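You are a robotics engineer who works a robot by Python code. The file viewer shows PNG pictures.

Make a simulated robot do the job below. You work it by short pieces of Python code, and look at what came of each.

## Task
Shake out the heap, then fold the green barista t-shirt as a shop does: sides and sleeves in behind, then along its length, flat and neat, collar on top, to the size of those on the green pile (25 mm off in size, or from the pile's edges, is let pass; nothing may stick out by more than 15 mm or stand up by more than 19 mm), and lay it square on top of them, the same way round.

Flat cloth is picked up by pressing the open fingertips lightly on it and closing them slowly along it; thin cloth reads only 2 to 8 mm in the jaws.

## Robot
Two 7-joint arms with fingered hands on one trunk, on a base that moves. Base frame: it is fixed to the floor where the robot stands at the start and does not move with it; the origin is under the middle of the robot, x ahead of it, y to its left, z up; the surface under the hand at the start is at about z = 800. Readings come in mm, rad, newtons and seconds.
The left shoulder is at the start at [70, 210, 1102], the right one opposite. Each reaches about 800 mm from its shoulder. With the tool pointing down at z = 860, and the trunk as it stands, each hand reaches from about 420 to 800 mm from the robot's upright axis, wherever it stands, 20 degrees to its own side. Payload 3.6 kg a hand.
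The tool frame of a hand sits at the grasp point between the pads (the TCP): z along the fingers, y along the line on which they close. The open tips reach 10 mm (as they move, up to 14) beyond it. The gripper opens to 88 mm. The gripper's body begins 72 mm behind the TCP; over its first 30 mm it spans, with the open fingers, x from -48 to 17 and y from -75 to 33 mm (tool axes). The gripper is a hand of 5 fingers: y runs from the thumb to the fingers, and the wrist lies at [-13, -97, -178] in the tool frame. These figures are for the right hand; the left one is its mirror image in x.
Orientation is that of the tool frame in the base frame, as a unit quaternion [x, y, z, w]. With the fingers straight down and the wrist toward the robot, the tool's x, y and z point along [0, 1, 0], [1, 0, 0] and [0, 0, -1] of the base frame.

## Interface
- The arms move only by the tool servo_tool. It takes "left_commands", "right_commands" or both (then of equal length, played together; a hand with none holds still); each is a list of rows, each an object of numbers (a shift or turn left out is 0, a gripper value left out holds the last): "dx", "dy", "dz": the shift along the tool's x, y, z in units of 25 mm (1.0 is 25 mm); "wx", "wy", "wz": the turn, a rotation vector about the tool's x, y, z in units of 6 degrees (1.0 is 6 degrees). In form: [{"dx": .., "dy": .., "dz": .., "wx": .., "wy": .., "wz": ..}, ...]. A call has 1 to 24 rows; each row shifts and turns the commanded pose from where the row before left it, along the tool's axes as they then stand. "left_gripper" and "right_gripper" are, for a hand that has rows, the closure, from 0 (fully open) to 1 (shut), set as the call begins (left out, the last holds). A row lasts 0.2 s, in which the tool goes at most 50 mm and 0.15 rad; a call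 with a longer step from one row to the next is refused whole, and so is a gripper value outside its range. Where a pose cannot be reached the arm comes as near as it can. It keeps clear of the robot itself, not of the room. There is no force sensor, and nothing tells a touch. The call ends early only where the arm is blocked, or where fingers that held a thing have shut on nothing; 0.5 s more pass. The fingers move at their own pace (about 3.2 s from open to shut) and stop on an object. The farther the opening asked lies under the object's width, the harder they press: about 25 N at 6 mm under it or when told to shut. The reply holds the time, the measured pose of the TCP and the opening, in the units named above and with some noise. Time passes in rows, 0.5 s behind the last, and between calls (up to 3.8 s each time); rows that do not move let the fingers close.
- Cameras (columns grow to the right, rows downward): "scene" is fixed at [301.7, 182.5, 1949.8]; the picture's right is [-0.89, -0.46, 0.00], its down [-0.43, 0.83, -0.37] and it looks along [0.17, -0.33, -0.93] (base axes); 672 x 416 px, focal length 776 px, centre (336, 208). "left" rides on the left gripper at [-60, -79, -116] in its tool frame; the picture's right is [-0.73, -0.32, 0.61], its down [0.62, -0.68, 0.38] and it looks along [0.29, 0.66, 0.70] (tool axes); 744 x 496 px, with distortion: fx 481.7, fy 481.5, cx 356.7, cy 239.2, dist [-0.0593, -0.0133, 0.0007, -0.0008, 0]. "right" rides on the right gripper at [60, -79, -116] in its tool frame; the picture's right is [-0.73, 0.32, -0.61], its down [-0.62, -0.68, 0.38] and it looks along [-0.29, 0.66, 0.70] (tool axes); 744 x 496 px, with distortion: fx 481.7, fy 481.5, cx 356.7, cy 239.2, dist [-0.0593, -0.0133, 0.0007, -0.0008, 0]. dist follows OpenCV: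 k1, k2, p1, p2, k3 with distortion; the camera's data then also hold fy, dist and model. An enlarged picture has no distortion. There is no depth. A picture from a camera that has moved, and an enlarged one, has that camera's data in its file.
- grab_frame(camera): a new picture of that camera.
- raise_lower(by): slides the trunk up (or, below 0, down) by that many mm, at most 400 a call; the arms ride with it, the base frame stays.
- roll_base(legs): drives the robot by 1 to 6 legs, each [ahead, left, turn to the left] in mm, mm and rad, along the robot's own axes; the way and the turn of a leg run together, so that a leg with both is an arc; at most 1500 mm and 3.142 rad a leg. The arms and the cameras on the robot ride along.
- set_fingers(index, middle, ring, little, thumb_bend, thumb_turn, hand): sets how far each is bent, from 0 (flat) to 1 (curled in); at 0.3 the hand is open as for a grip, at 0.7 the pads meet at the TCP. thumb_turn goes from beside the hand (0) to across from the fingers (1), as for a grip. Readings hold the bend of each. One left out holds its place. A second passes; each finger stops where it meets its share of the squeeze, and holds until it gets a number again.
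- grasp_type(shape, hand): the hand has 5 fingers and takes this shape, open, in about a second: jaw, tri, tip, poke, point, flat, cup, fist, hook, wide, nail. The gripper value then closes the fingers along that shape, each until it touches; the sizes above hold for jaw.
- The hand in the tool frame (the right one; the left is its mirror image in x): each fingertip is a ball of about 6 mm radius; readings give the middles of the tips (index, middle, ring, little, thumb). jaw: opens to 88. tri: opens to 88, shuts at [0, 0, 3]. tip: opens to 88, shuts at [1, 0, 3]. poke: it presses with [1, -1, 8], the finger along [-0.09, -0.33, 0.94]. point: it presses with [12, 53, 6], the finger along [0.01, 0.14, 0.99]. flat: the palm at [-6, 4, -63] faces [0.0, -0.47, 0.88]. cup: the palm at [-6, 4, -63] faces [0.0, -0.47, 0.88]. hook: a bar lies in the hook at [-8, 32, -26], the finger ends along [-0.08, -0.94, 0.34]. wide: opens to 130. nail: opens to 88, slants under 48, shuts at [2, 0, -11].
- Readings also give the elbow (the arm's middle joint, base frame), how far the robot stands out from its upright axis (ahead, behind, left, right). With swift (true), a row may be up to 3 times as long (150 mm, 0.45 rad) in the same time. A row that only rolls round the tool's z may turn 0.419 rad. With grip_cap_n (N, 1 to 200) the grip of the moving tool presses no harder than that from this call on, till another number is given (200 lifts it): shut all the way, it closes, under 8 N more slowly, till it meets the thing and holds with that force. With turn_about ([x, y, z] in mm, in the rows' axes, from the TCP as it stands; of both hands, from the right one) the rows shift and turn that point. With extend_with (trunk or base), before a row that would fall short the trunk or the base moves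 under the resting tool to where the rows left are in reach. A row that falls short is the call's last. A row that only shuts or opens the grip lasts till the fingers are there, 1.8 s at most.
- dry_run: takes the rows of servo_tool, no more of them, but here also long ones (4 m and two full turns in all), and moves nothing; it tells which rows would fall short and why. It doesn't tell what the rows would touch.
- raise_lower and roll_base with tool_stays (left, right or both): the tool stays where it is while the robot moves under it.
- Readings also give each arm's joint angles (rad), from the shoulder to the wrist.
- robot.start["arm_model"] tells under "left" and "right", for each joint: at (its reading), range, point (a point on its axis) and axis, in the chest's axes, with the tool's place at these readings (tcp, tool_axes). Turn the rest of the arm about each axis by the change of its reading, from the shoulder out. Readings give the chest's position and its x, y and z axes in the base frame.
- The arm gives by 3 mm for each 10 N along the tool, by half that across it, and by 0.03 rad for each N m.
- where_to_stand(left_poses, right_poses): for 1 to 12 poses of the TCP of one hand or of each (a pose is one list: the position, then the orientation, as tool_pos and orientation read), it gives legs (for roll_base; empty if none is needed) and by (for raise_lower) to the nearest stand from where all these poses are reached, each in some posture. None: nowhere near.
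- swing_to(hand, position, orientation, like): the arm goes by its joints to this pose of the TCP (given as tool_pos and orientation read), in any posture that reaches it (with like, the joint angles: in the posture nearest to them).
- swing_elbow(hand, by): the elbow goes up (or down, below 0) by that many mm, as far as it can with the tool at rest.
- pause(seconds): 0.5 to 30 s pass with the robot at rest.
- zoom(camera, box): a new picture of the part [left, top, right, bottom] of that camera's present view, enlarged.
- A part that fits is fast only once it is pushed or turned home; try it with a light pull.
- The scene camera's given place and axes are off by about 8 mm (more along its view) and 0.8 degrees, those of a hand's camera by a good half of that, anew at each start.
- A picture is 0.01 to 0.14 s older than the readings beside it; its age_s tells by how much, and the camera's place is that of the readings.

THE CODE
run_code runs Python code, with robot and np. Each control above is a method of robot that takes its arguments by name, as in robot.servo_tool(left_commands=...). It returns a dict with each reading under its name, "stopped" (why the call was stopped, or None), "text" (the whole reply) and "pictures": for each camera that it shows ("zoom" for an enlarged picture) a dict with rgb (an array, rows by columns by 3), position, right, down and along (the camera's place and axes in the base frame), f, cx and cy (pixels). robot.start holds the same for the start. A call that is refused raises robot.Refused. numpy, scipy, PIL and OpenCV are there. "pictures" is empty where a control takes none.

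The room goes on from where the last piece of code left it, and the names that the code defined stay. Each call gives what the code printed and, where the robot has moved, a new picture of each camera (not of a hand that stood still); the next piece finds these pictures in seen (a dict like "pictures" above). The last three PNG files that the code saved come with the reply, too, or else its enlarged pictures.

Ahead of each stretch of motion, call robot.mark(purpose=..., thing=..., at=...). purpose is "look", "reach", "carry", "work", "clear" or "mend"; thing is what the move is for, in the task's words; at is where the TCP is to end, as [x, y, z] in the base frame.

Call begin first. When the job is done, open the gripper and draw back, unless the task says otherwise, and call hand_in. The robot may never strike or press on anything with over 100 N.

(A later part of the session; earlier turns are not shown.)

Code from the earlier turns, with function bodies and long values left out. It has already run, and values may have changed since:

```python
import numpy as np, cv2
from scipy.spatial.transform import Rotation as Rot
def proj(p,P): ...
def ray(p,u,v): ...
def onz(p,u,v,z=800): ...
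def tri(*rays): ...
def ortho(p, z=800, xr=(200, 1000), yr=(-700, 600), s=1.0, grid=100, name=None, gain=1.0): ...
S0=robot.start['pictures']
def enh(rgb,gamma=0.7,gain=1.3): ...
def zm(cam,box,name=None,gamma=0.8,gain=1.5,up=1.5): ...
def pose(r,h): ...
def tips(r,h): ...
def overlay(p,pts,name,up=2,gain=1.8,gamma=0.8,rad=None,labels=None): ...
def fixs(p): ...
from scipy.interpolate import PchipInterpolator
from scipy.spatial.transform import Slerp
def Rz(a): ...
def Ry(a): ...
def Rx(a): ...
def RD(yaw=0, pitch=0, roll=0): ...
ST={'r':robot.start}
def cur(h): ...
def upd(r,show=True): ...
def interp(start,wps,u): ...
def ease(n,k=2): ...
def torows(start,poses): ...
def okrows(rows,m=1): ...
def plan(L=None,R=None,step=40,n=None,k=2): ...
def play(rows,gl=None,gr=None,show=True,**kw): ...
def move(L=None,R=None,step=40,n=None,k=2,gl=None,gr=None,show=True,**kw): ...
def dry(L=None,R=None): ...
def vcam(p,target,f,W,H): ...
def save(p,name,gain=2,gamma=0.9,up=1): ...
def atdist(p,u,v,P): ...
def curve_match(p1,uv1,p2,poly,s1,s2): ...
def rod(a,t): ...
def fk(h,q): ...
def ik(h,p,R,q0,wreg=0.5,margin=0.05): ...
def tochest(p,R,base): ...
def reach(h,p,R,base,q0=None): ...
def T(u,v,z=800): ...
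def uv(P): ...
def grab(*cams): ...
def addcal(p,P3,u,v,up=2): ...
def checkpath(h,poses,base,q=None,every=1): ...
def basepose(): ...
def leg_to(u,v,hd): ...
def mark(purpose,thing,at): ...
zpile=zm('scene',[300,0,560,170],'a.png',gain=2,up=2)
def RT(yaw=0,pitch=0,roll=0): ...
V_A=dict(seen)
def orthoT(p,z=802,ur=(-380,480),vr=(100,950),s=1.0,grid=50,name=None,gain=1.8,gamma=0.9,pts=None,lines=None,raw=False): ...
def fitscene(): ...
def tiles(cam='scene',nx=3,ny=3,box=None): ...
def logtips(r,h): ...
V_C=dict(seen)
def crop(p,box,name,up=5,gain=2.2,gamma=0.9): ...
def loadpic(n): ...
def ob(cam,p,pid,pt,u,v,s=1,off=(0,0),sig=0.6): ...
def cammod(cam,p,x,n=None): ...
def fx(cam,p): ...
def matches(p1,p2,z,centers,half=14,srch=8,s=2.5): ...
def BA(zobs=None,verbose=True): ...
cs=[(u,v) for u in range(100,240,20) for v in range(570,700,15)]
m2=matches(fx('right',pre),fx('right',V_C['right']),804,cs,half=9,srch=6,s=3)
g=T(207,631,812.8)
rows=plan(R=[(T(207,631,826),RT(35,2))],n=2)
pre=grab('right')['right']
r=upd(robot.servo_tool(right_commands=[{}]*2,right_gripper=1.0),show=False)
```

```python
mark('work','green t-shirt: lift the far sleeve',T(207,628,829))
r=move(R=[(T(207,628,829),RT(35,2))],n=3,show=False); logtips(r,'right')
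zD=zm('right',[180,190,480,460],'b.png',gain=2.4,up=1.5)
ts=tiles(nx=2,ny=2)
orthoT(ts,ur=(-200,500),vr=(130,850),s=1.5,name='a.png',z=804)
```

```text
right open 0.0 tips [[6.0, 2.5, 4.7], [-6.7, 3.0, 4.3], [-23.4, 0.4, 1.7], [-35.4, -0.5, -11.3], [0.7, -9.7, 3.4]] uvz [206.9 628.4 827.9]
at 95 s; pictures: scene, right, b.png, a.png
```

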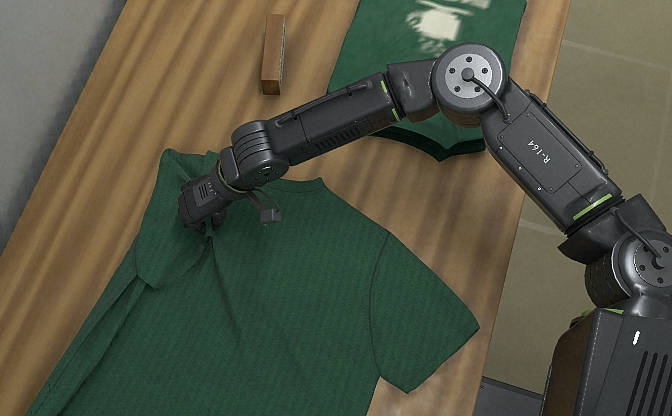

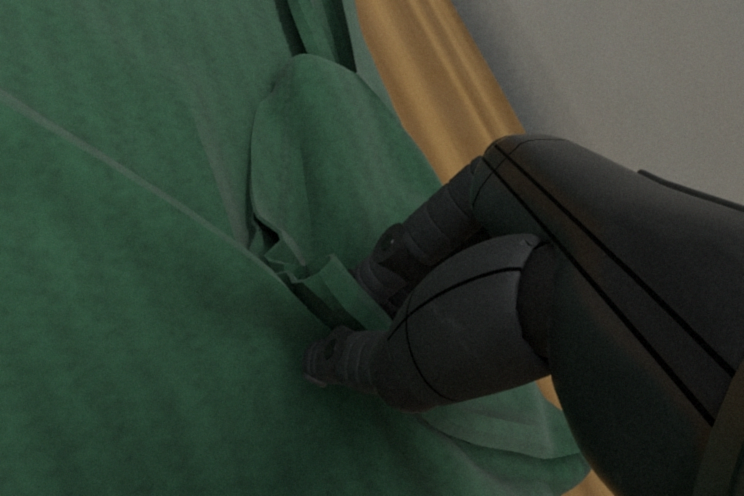

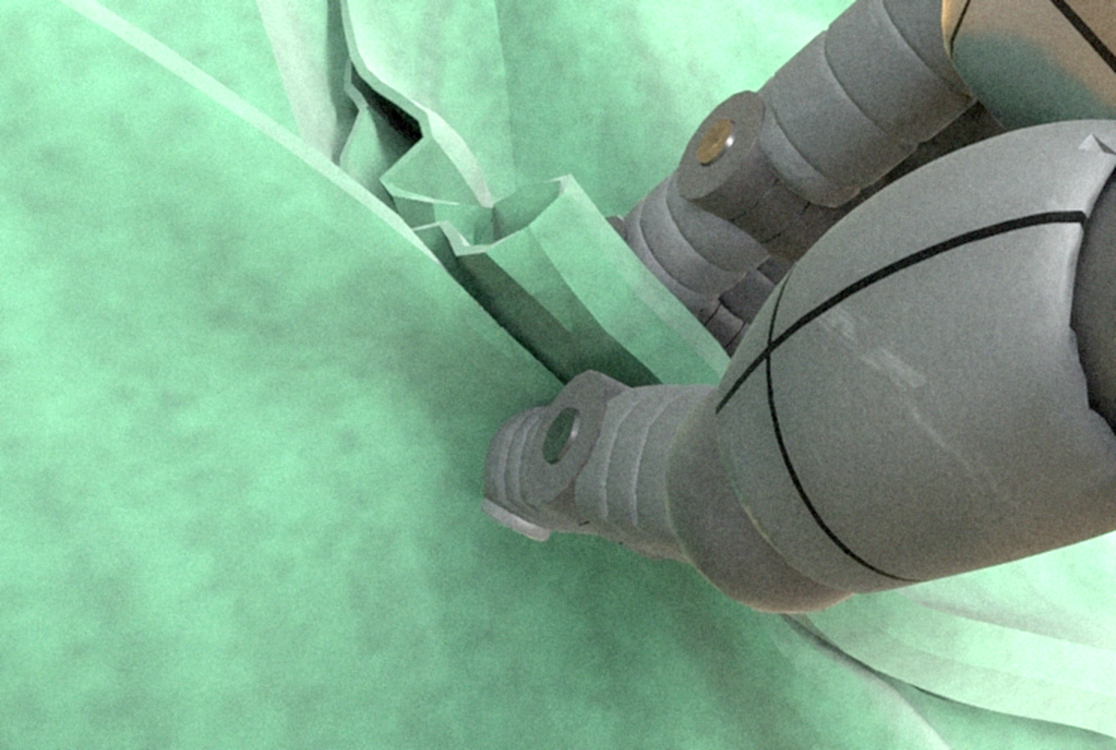

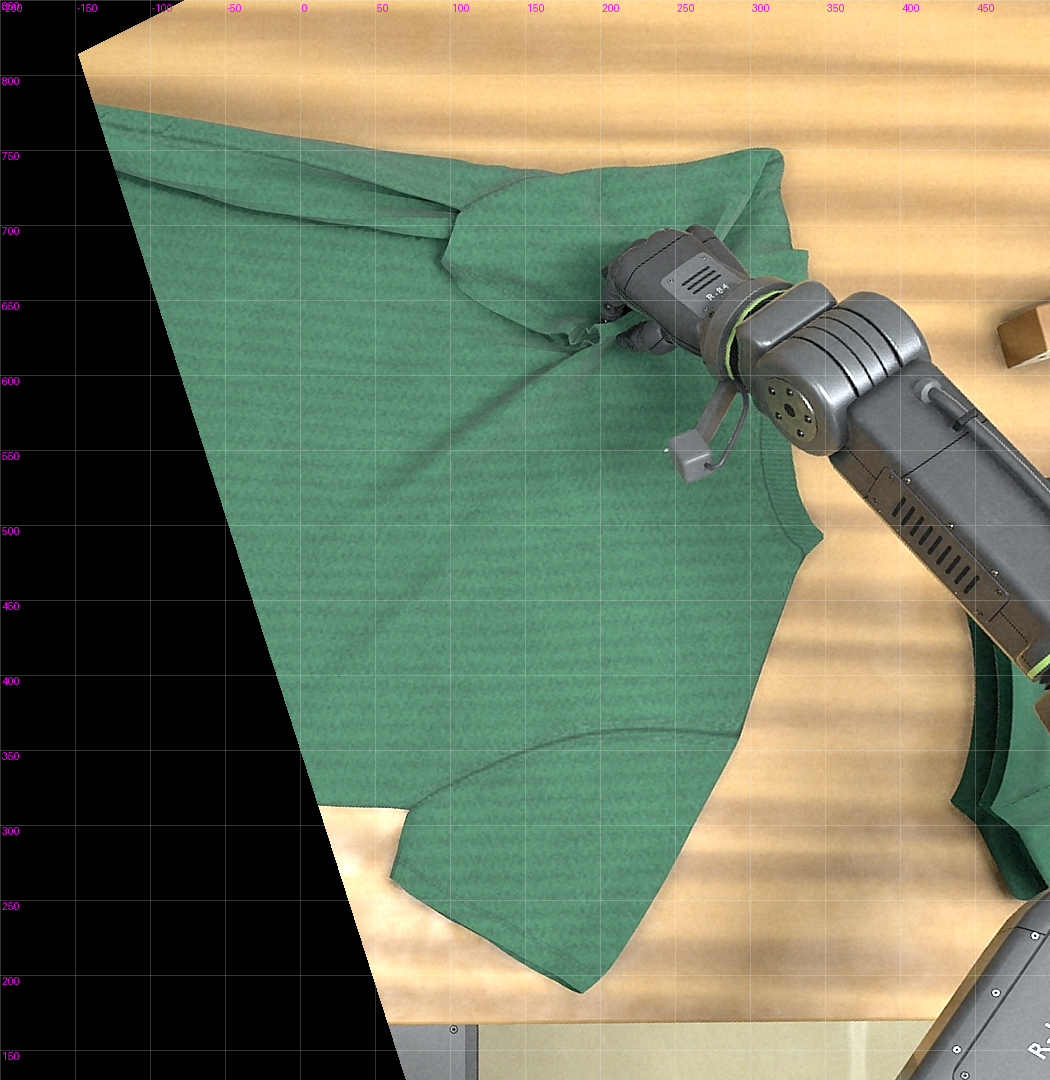

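```python
mark('mend','green t-shirt (far sleeve): free the back from the pinch',T(207,631,828))
r=move(R=[(T(207,631,816),RT(35,2))],n=2,show=False)
rows={'right':[{}]*2+plan(R=[(T(206,631,828),RT(35,2))],n=3)['right']}
r=play(rows,gr=0.82,show=False); logtips(r,'right'); print(uv(tips(r,'right')).round(1))
zD=zm('right',[180,190,480,460],'b.png',gain=2.4,up=1.5)
zDs=zm('scene',[150,180,270,270],'a.png',gain=2.6,up=2)
```

```text
right open 12.2 tips [[4.6, 12.0, 2.3], [-10.5, 10.9, 3.2], [-22.5, 7.3, 1.0], [-36.5, 8.6, -10.0], [-0.2, -9.0, 2.1]] uvz [206.1 631.3 826.8]
[[195.4 638.6 824.9]
 [208.4 646.3 824.1]
 [220.4 650.2 826.3]
 [231.3 658.8 837.4]
 [211.3 624.1 824.4]]
at 99 s; pictures: scene, right, b.png, a.png
```

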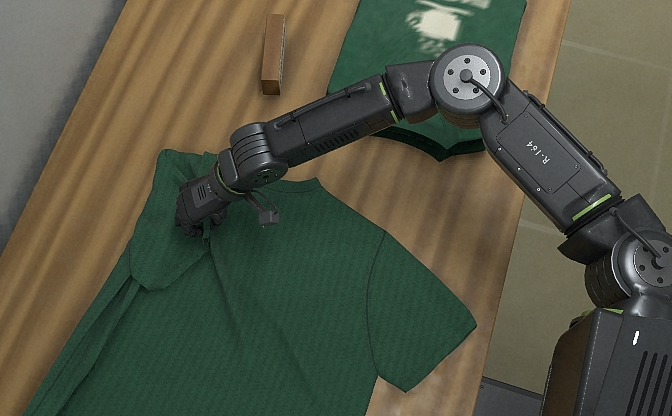

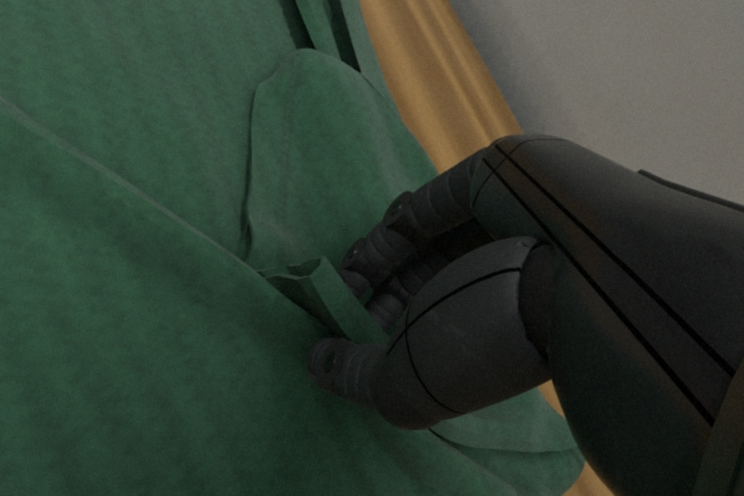

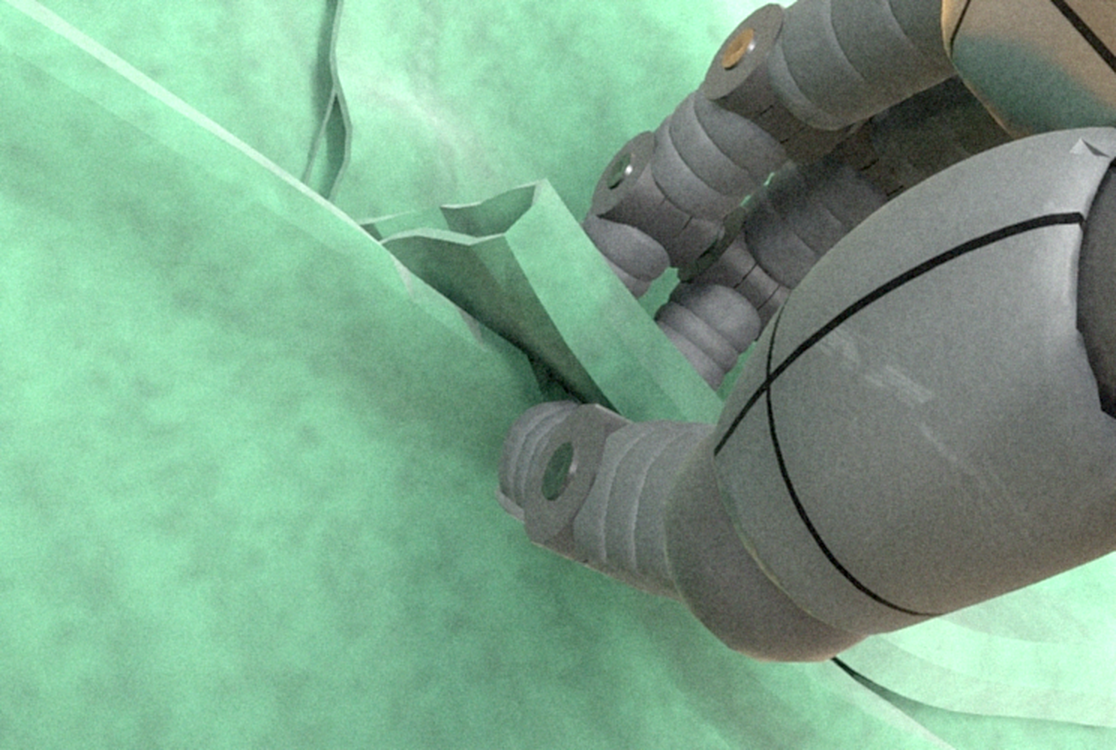

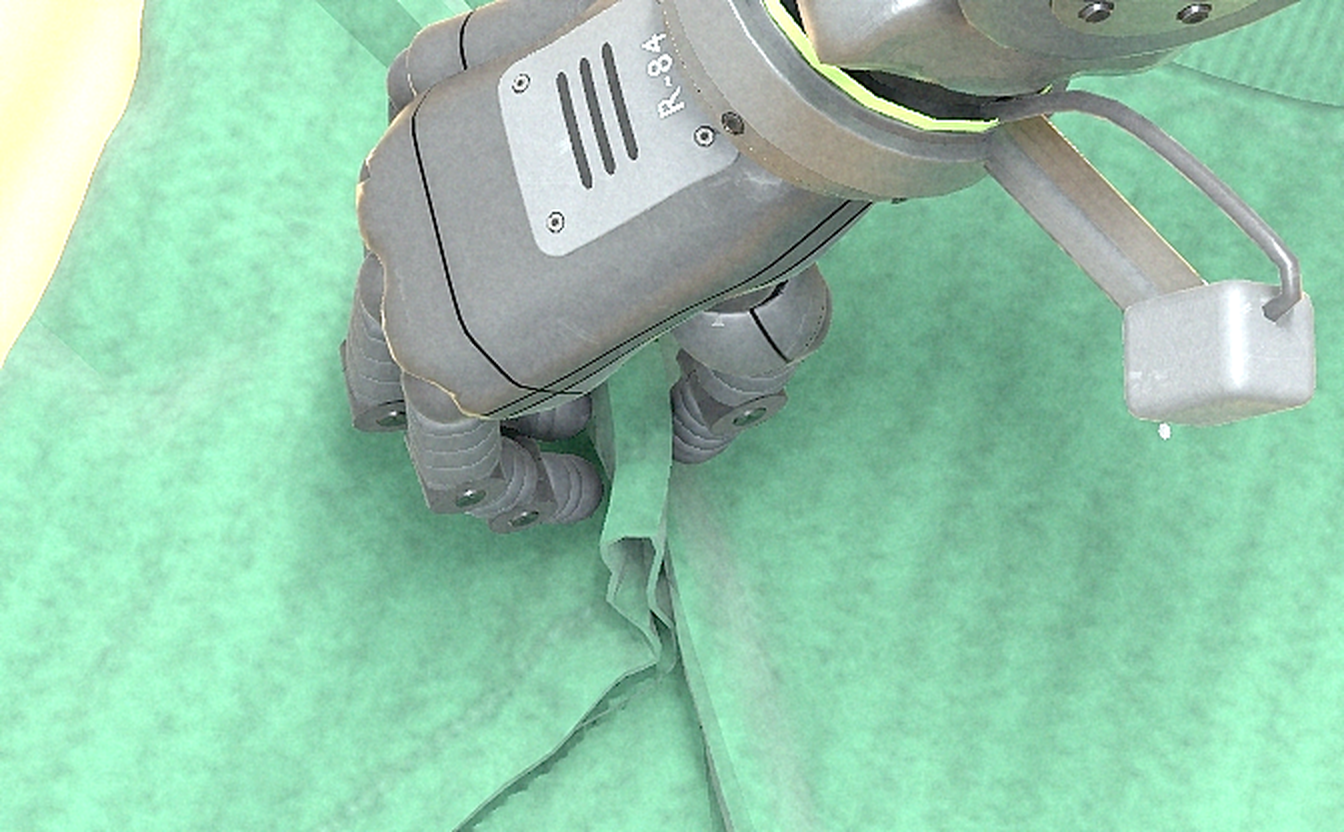

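```python
a=fx('right',zD); b=fx('scene',zDs)
for n,p1,p2 in [('top far',(543,181),(612,538)),('top near',(505,234),(656,538)),('k',(442,207),(607,598))]:
    X,e=tri(ray(a,p1[0]/1.5,p1[1]/1.5),ray(b,p2[0]/2,p2[1]/2)); print(n,uv(X).round(1),e)
# intersect rays with the pinch mid-plane
p,R=cur('right'); tp=tips(ST['r'],'right')
for n,px,yy in [('fin top at thumb',(660,330),1),('back ridge',(520,355),-4),('back ridge2',(400,262),-4)]:
    o,d=ray(a,px[0]/1.5,px[1]/1.5); t=((p+R[:,1]*yy-o)@R[:,1])/(d@R[:,1]); X=o+d*t; print(n,uv(X).round(1),(R.T@(X-p)).round(1))
```

```text
top far [183.7 624.7 839.1] [0.10827422197621833, 0.10827422197614016]
top near [187.1 618.9 836.2] [0.3185402479370694, 0.31854024793716346]
k [179.2 627.1 818.6] [0.24322696670954044, 0.24322696670935848]
fin top at thumb [203.3 630.1 840.3] [  2.9   1.  -13.5]
back ridge [199.3 621.7 827.2] [11.  -4.  -0.6]
back ridge2 [185.2 611.9 827.2] [28.2 -4.  -0.8]
at 99 s; pictures: none, as the robot has not moved
```

```python
mark('mend','green t-shirt (far sleeve): free the back from the pinch',T(206,631,834))
rows={'right':[{}]*2+plan(R=[(T(206,631,834),RT(35,2))],n=2)['right']}
r=play(rows,gr=0.76,show=False); logtips(r,'right'); print(uv(tips(r,'right')).round(1))
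zD=zm('right',[180,190,480,460],'b.png',gain=2.4,up=1.5)
zDs=zm('scene',[150,180,270,270],'a.png',gain=2.6,up=2)
```

```text
right open 19.2 tips [[5.2, 15.9, 3.7], [-9.6, 16.1, 3.7], [-22.6, 17.5, -0.5], [-36.6, 18.9, -9.1], [0.6, -16.9, 1.7]] uvz [206.  630.3 834.3]
[[192.5 640.4 831.2]
 [204.5 649.1 831.2]
 [214.4 657.6 835.4]
 [225.2 666.6 844.1]
 [215.2 616.2 832. ]]
at 101 s; pictures: scene, right, b.png, a.png
```

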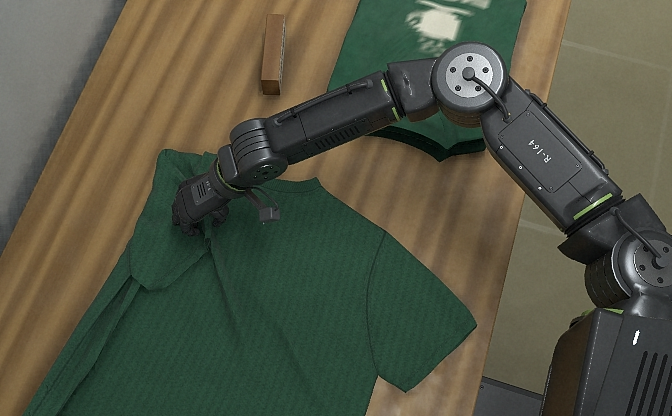

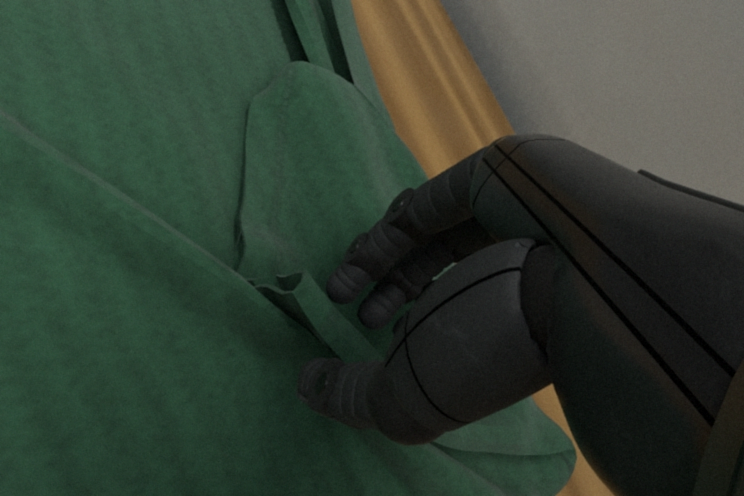

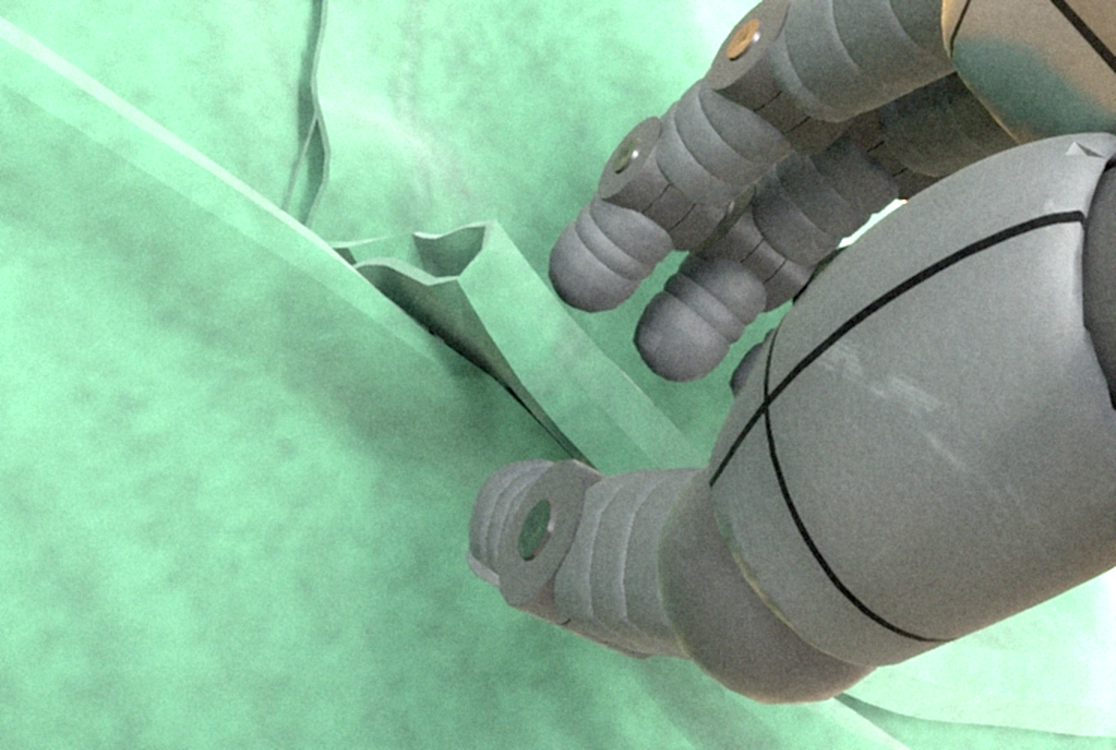

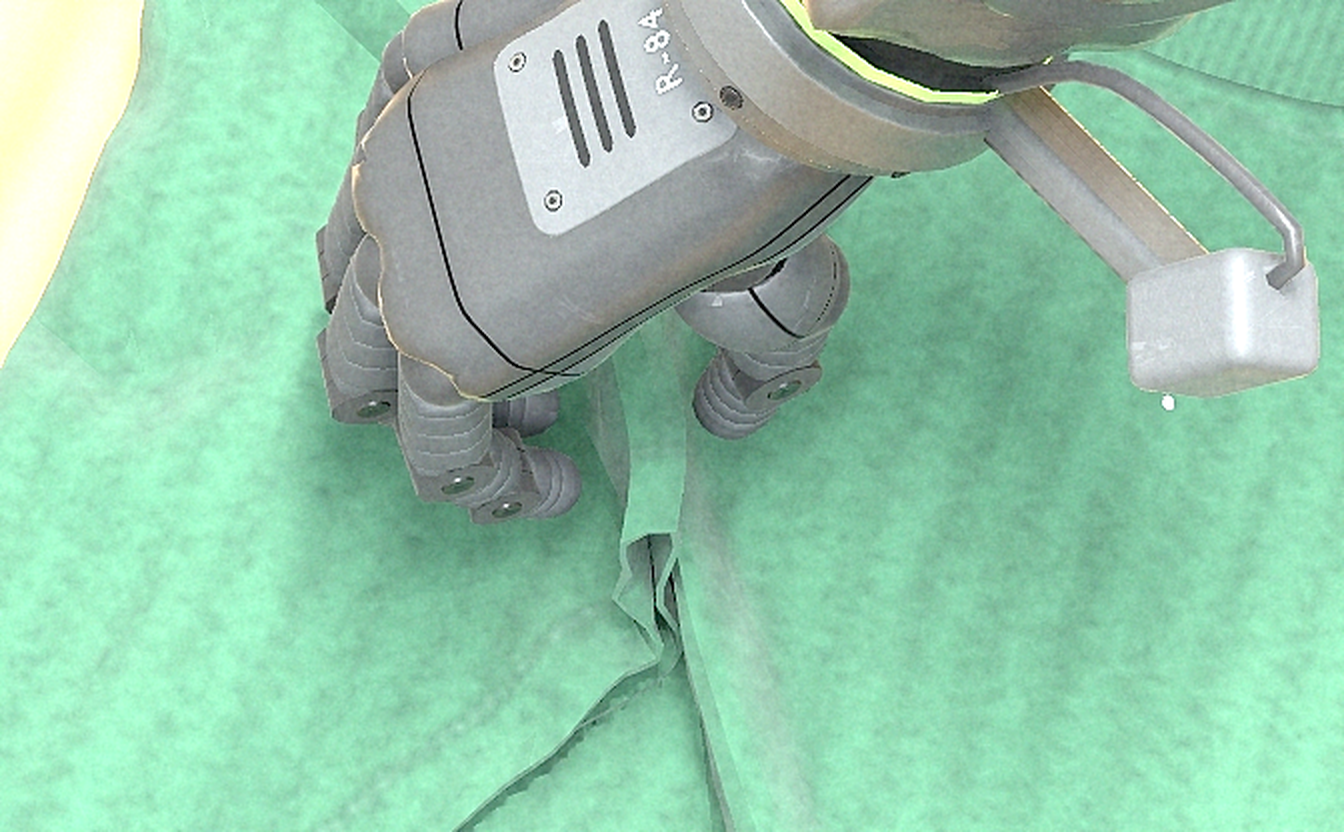

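```python
mark('mend','green t-shirt (far sleeve): pinch it alone',T(206,631,833))
r=play(plan(R=[(T(206,630,833),RT(35,2))],n=1)|{},gr=1.0,show=False)
r=upd(robot.servo_tool(right_commands=[{}],right_gripper=1.0),show=False); logtips(r,'right')
mark('work','green t-shirt: lift the far sleeve',T(205,640,875))
r=move(R=[(T(205,640,875),RT(32,4))],n=4,show=False); logtips(r,'right')
```

```text
right open 0.0 tips [[6.2, 1.9, 2.8], [-9.0, 0.7, 3.6], [-23.7, -0.5, 0.3], [-35.8, -0.1, -11.2], [-0.7, -6.8, 3.0]] uvz [205.6 630.6 833.4]
right open 0.0 tips [[5.3, 1.8, 3.2], [-9.0, 0.7, 3.6], [-23.7, -0.5, 0.3], [-35.8, -0.1, -11.2], [-0.7, -6.8, 3.0]] uvz [205.1 640.3 874.6]
at 104 s; pictures: scene, right
```

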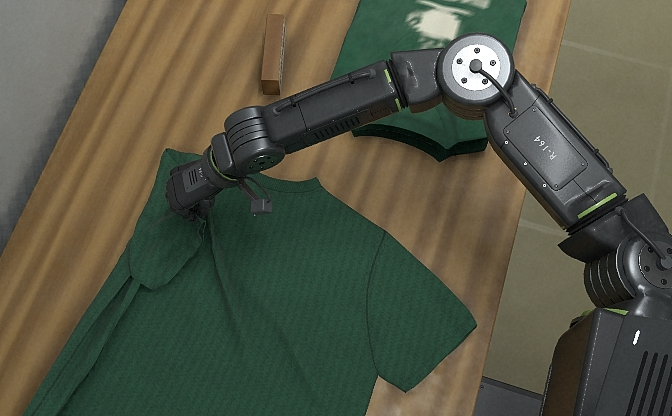

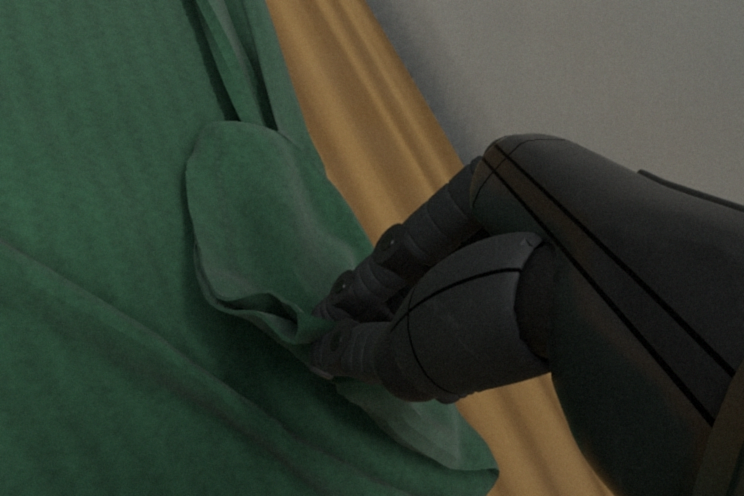

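```python
WR=[(T(203,690,980),RT(25,12)),(T(203,755,1110),RT(18,25))]
WL=[(T(-271,745,915),RT(-3,22)),(T(-272,716,995),RT(-5,18))]
checkpath('left',WL,basepose()); checkpath('right',WR,basepose())
def rowangle(ps,z,c,half=70):
    a=orthoT(ps,z,(c[0]-half,c[0]+half),(c[1]-half,c[1]+half),2,raw=True)[...,1].astype(float)
    a=a-cv2.GaussianBlur(a,(0,0),20); w=np.hanning(len(a)); a=a*w[:,None]*w[None]
    F=np.abs(np.fft.fftshift(np.fft.fft2(a,(2048,2048)))); c0=1024
    sub=F[c0+40:c0+160,c0-30:c0+31]; j,i=np.unravel_index(sub.argmax(),sub.shape)
    return round(np.degrees(np.arctan2(i-30,j+40)),1), round(2048/(j+40)/2,1)
tsB=[fixs(loadpic('%03d_zoom'%i)) for i in (73,74,75,76)]
for c in [(50,450),(50,600),(200,450),(230,530),(0,620)]: print(c,rowangle(tsB,803.5,c,60))
```

```text
left [687. 396. 915.] [ 1.49  0.71 -1.52  1.06  1.04 -0.58  0.56] 0.0 0.0 [ 238.  412. 1054.]
left [658. 392. 995.] [ 1.63  0.78 -1.48  1.17  1.21 -0.81  0.42] 0.0 0.0 [ 223.  426. 1091.]
right [715. -80. 980.] [ 1.87  0.63 -1.91  1.21  1.74 -0.66  0.15] 0.0 0.0 [ 374. -333. 1143.]
right [ 779.  -69. 1110.] [ 1.94  0.45 -1.81  0.82  1.8  -0.66  0.08] 0.0 0.0 [ 381. -279. 1172.]
(50, 450) (np.float64(-2.1), np.float64(12.6))
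(50, 600) (np.float64(-2.7), np.float64(12.0))
(200, 450) (np.float64(1.4), np.float64(12.6))
(230, 530) (np.float64(2.8), np.float64(12.6))
(0, 620) (np.float64(-4.1), np.float64(12.3))
at 104 s; pictures: none, as the robot has not moved
```

```python
WR=[(T(203,690,980),RT(25,12)),(T(203,748,1095),RT(20,20))]
WL=[(T(-271,755,915),RT(-3,22)),(T(-272,728,980),RT(-5,18))]
mark('work','green t-shirt: raise the far side and draw it smooth',WR[-1][0])
r=move(L=WL,R=WR,step=25,show=False); logtips(r,'right'); logtips(r,'left')
ts=tiles(nx=2,ny=2)
orthoT(ts,ur=(-200,500),vr=(130,950),s=1.3,name='a.png',z=804)
```

```text
right open 0.0 tips [[5.3, 1.8, 3.2], [-9.0, 0.7, 3.6], [-23.7, -0.5, 0.3], [-35.8, -0.1, -11.2], [-0.7, -6.8, 3.0]] uvz [ 202.8  747.6 1094.9]
left open 0.0 tips [[-6.2, 7.3, 5.1], [9.3, -1.9, 3.0], [23.4, -1.7, 0.6], [35.4, 0.1, -9.3], [-0.7, -3.1, 3.1]] uvz [-271.7  727.1  979.8]
at 107 s; pictures: scene, right, left, a.png
```

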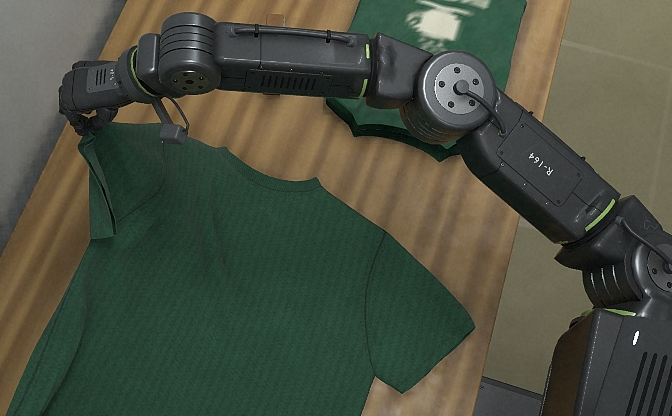

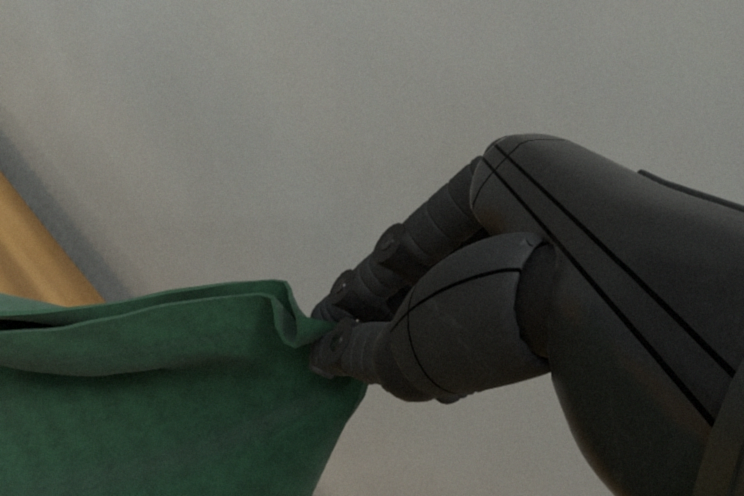

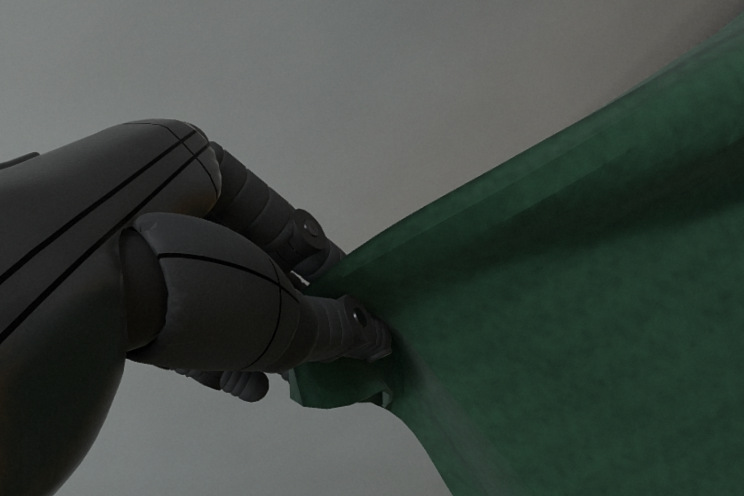

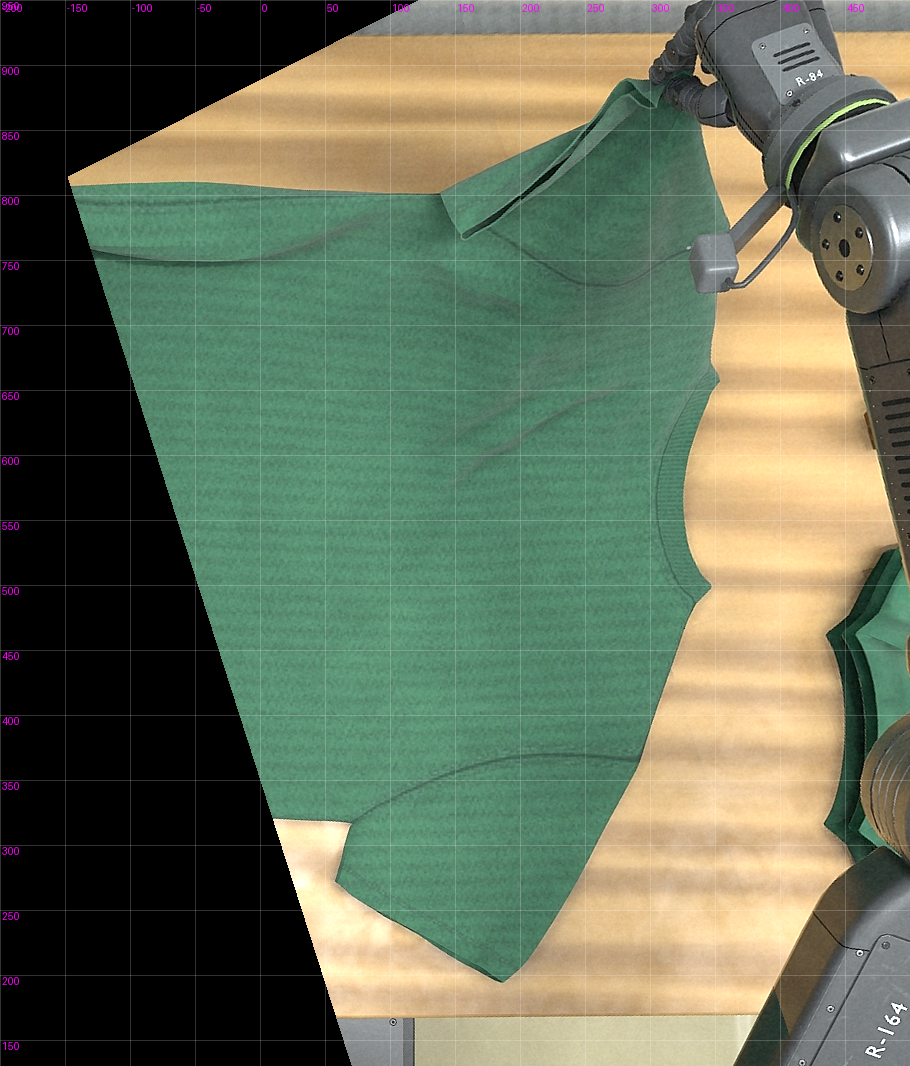

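```python
zE=zm('scene',[80,110,330,330],'a.png',gain=2.4,up=2)
for c in [(50,400),(50,500),(200,450),(230,520),(20,580),(-20,620)]: print(c,rowangle(ts,803.5,c,45))
```

```text
(50, 400) (np.float64(-2.2), np.float64(13.0))
(50, 500) (np.float64(-2.1), np.float64(12.8))
(200, 450) (np.float64(2.9), np.float64(12.8))
(230, 520) (np.float64(2.9), np.float64(12.8))
(20, 580) (np.float64(-3.6), np.float64(13.0))
(-20, 620) (np.float64(-3.6), np.float64(13.0))
at 107 s; pictures: a.png
```

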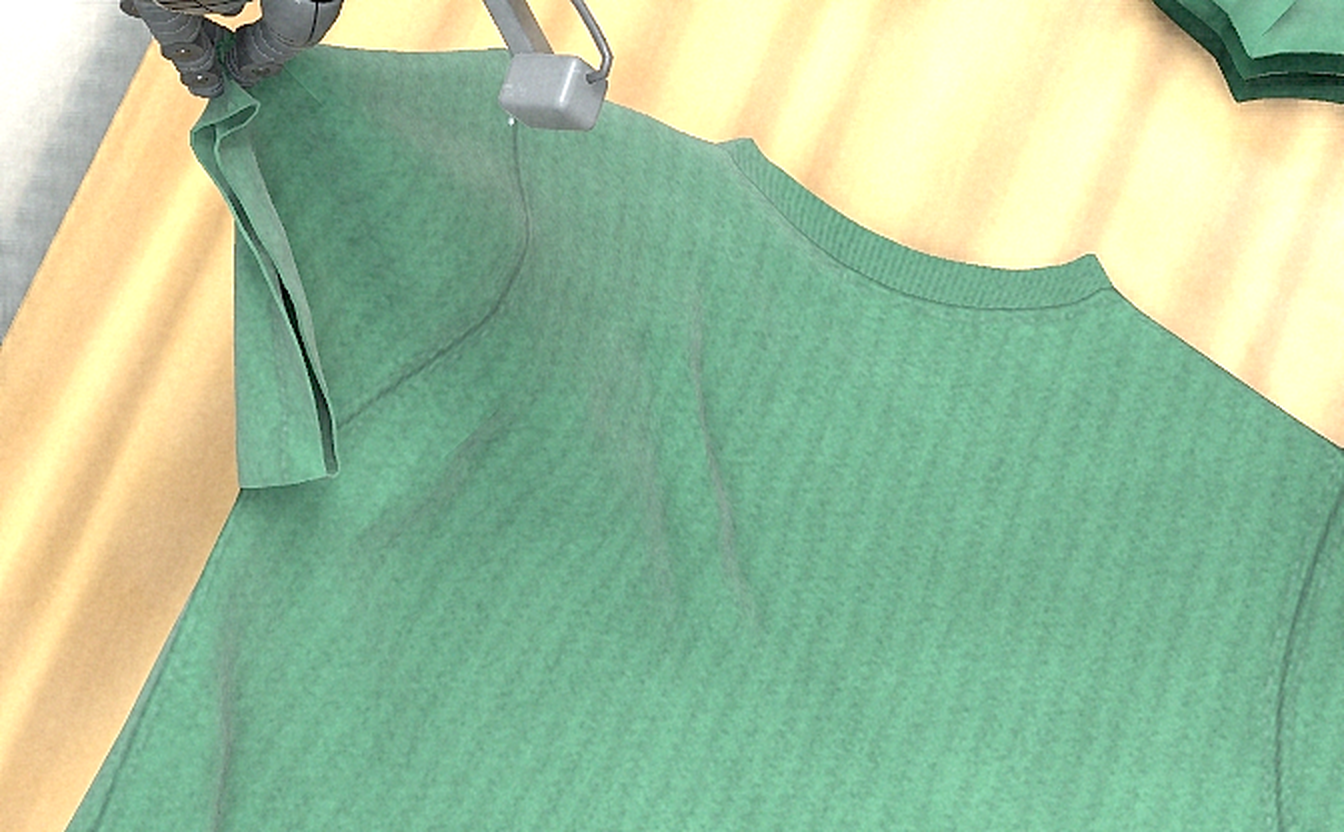

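```python
orthoT(fx('scene',zpile),850,(400,880),(200,580),s=2.5,name='a.png',gain=2,grid=20)
orthoT(fx('right',S0['right']),850,(400,880),(300,680),s=2.5,name='b.png',gain=2,grid=20)
orthoT(fx('right',V_A['right']),850,(400,880),(200,580),s=2.5,name='c.png',gain=2,grid=20)
```

```text
at 107 s; pictures: a.png, b.png, c.png
```

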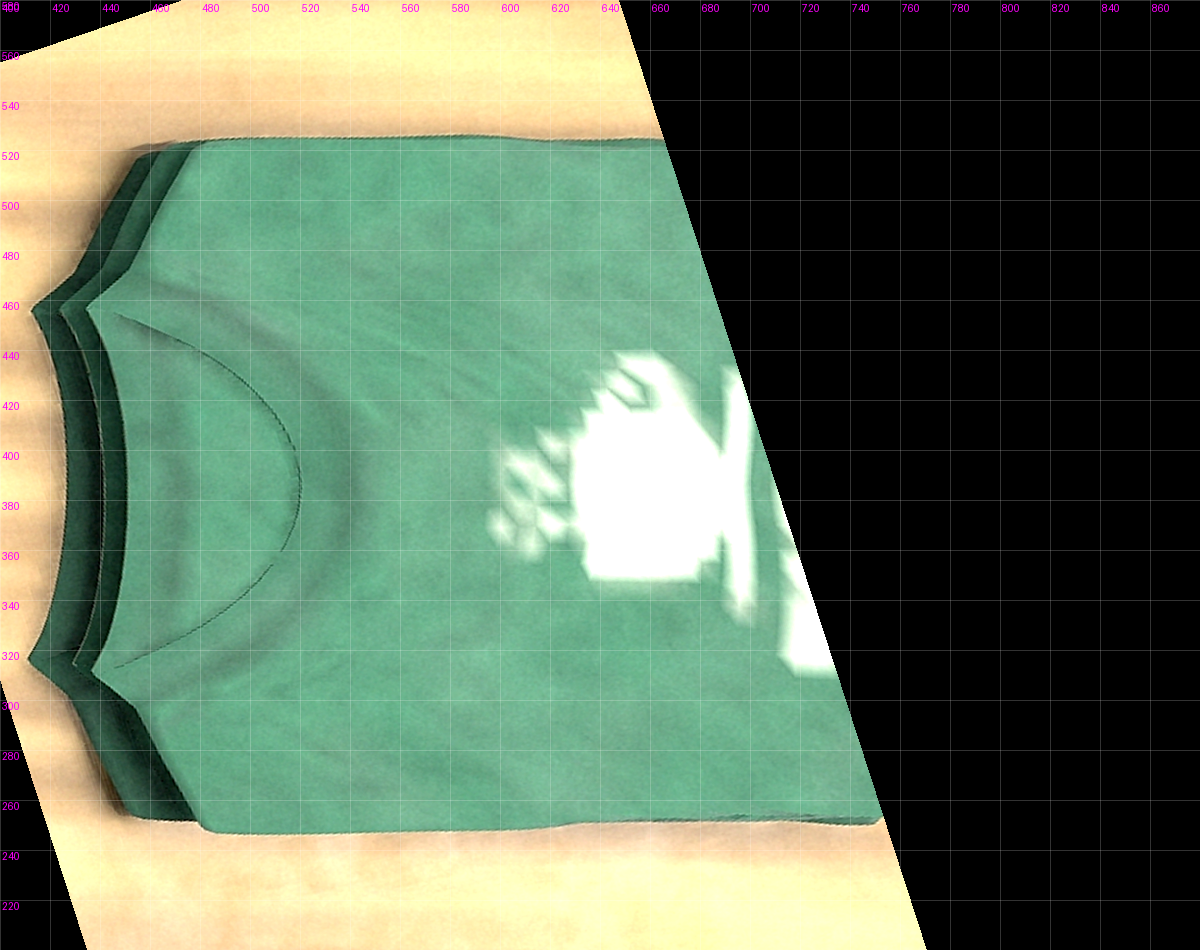

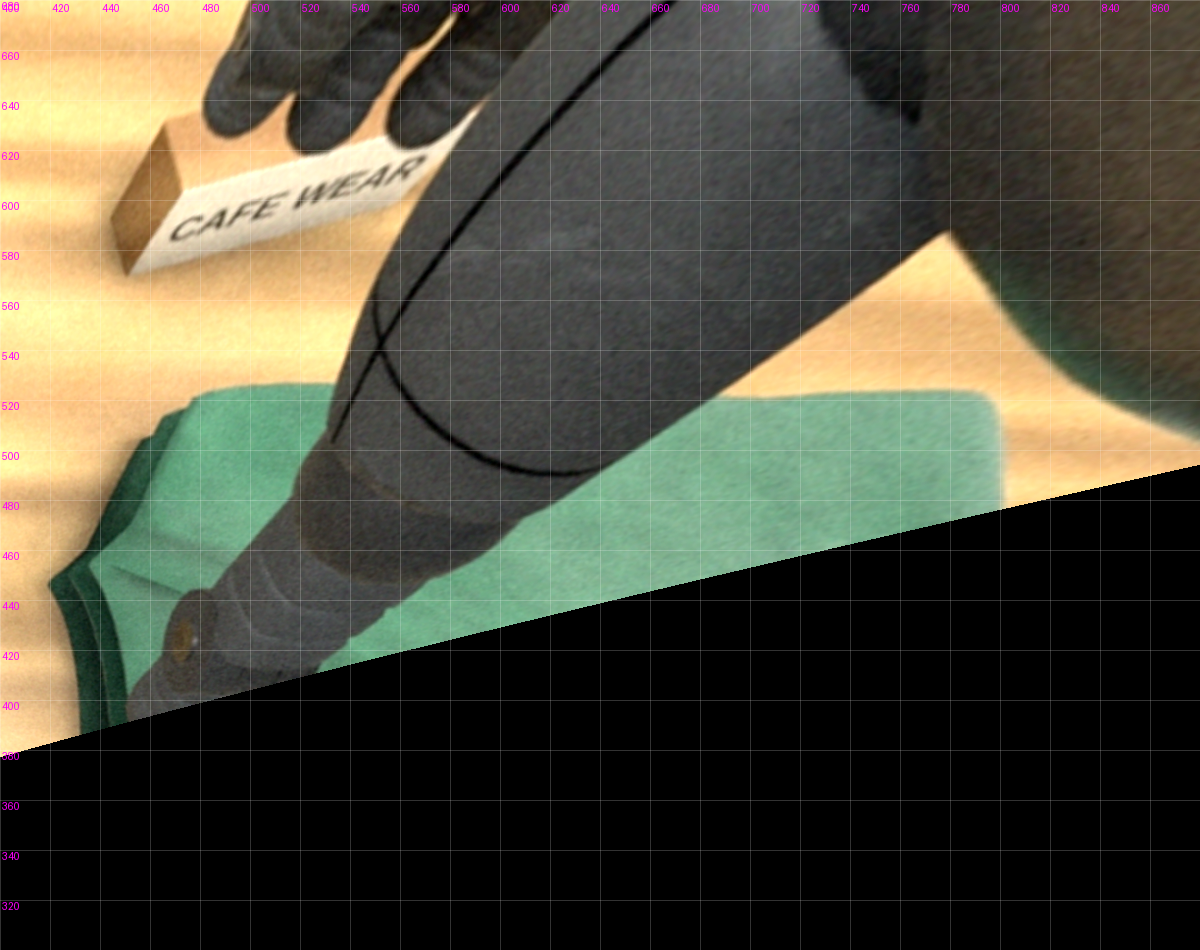

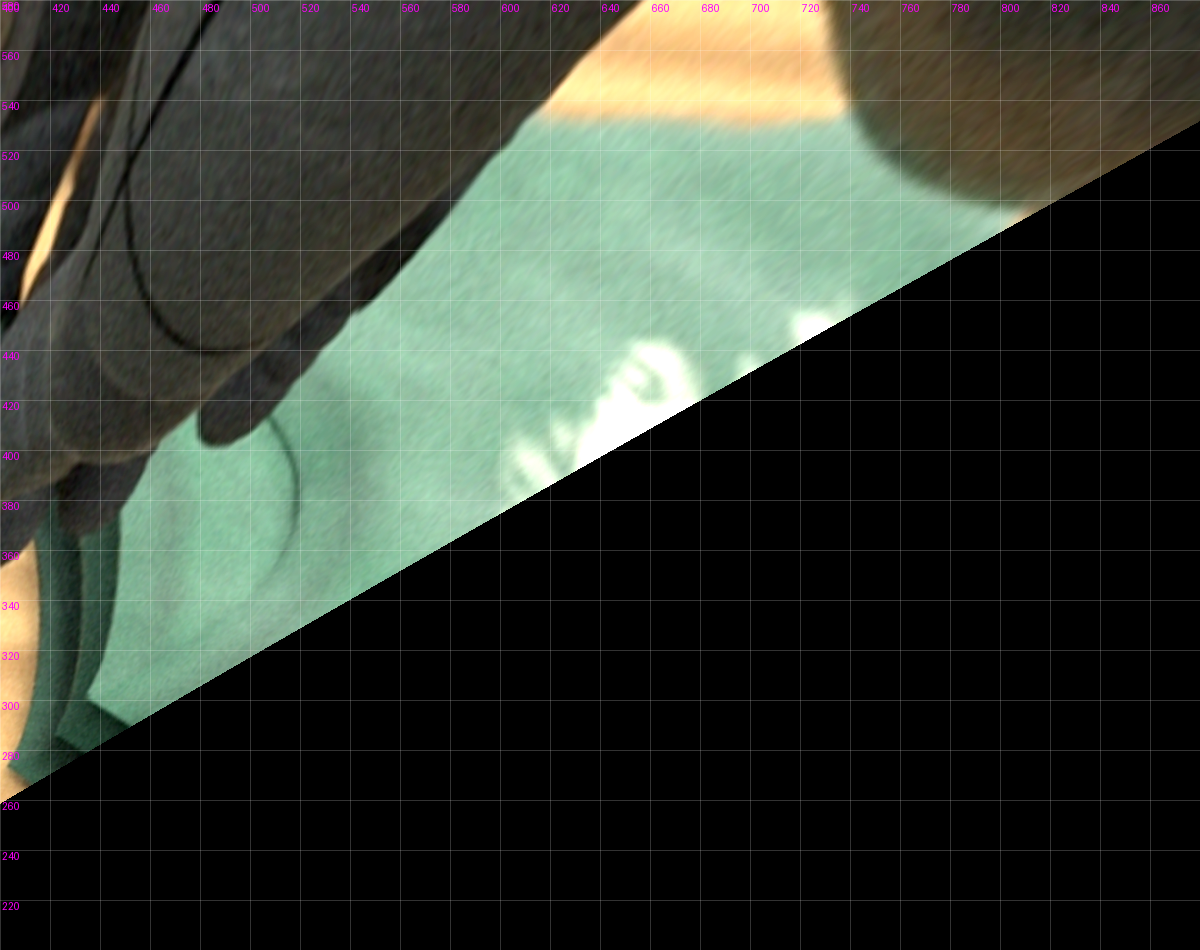

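```python
WR=[(T(203,752,1020),RT(22,20)),(T(203,692,1002),RT(25,20)),(T(202,615,945),RT(28,22)),(T(201,552,875),RT(30,25)),(T(200,516,824),RT(32,28))]
WL=[(T(-272,742,925),RT(-5,20)),(T(-272,708,900),RT(-4,22)),(T(-272,672,866),RT(-2,25)),(T(-272,652,840),RT(0,28)),(T(-272,644,824),RT(0,28))]
def syncplan(WL,WR,ts_,n):
    u=ease(n,2); rows={}
    for h,W in (('left',WL),('right',WR)):
        if W is None: continue
        st=cur(h); P_=np.array([st[0]]+[w[0] for w in W]); RR=Rot.from_matrix(np.array([st[1]]+[w[1] for w in W]))
        rows[h]=torows(st,list(zip(PchipInterpolator(ts_,P_)(u),Slerp(ts_,RR)(np.clip(u,0,1)).as_matrix())))
        assert okrows(rows[h]),h
    return rows
checkpath('left',WL,basepose()); checkpath('right',WR,basepose())
mark('work','green t-shirt: fold the far side and sleeve in behind',WR[-1][0])
r=play(syncplan(WL,WR,[0,.2,.37,.62,.85,1],20),show=False); logtips(r,'right'); logtips(r,'left')
ts=tiles(nx=2,ny=2)
orthoT(ts,ur=(-200,500),vr=(130,850),s=1.5,name='a.png',z=806)
```

```text
left [683. 397. 925.] [ 1.56  0.71 -1.6   1.04  1.21 -0.59  0.45] 0.0 0.0 [ 239.  412. 1069.]
left [650. 391. 900.] [ 1.47  0.85 -1.56  1.3   0.91 -0.59  0.74] 0.0 0.0 [ 206.  439. 1052.]
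left [615. 385. 866.] [ 1.31  0.95 -1.47  1.52  0.56 -0.62  1.03] 0.0 0.0 [ 173.  457. 1025.]
left [595. 381. 840.] [ 1.17  0.99 -1.4   1.62  0.3  -0.65  1.24] 0.0 0.0 [ 155.  462. 1003.]
left [587. 380. 824.] [ 1.12  1.   -1.39  1.63  0.23 -0.65  1.29] 0.0 0.0 [150. 463. 996.]
right [ 776.  -69. 1020.] [ 1.8   0.48 -1.8   0.86  1.83 -0.62 -0.03] 0.0 0.0 [ 390. -286. 1134.]
right [ 717.  -80. 1002.] [ 1.88  0.7  -1.9   1.31  1.62 -0.54  0.25] 0.0 0.0 [ 365. -352. 1143.]
right [641. -92. 945.] [ 1.77  0.95 -1.84  1.74  1.15 -0.49  0.62] 0.0 0.0 [ 332. -416. 1107.]
right [ 579. -102.  875.] [ 1.46  1.12 -1.7   1.99  0.64 -0.46  0.92] 0.0 0.0 [ 298. -452. 1052.]
right [ 543. -107.  824.] [ 1.14  1.18 -1.54  2.06  0.25 -0.39  1.12] 0.0 0.0 [ 272. -466. 1015.]
right open 0.0 tips [[5.3, 1.8, 3.2], [-9.0, 0.7, 3.6], [-23.7, -0.5, 0.3], [-35.8, -0.1, -11.2], [-0.7, -6.8, 3.0]] uvz [200.3 516.5 824. ]
left open 0.0 tips [[-6.2, 7.3, 5.1], [9.3, -1.9, 3.0], [23.4, -1.7, 0.6], [35.4, 0.1, -9.3], [-0.7, -3.1, 3.1]] uvz [-271.9  644.3  823.8]
at 113 s; pictures: scene, right, left, a.png
```

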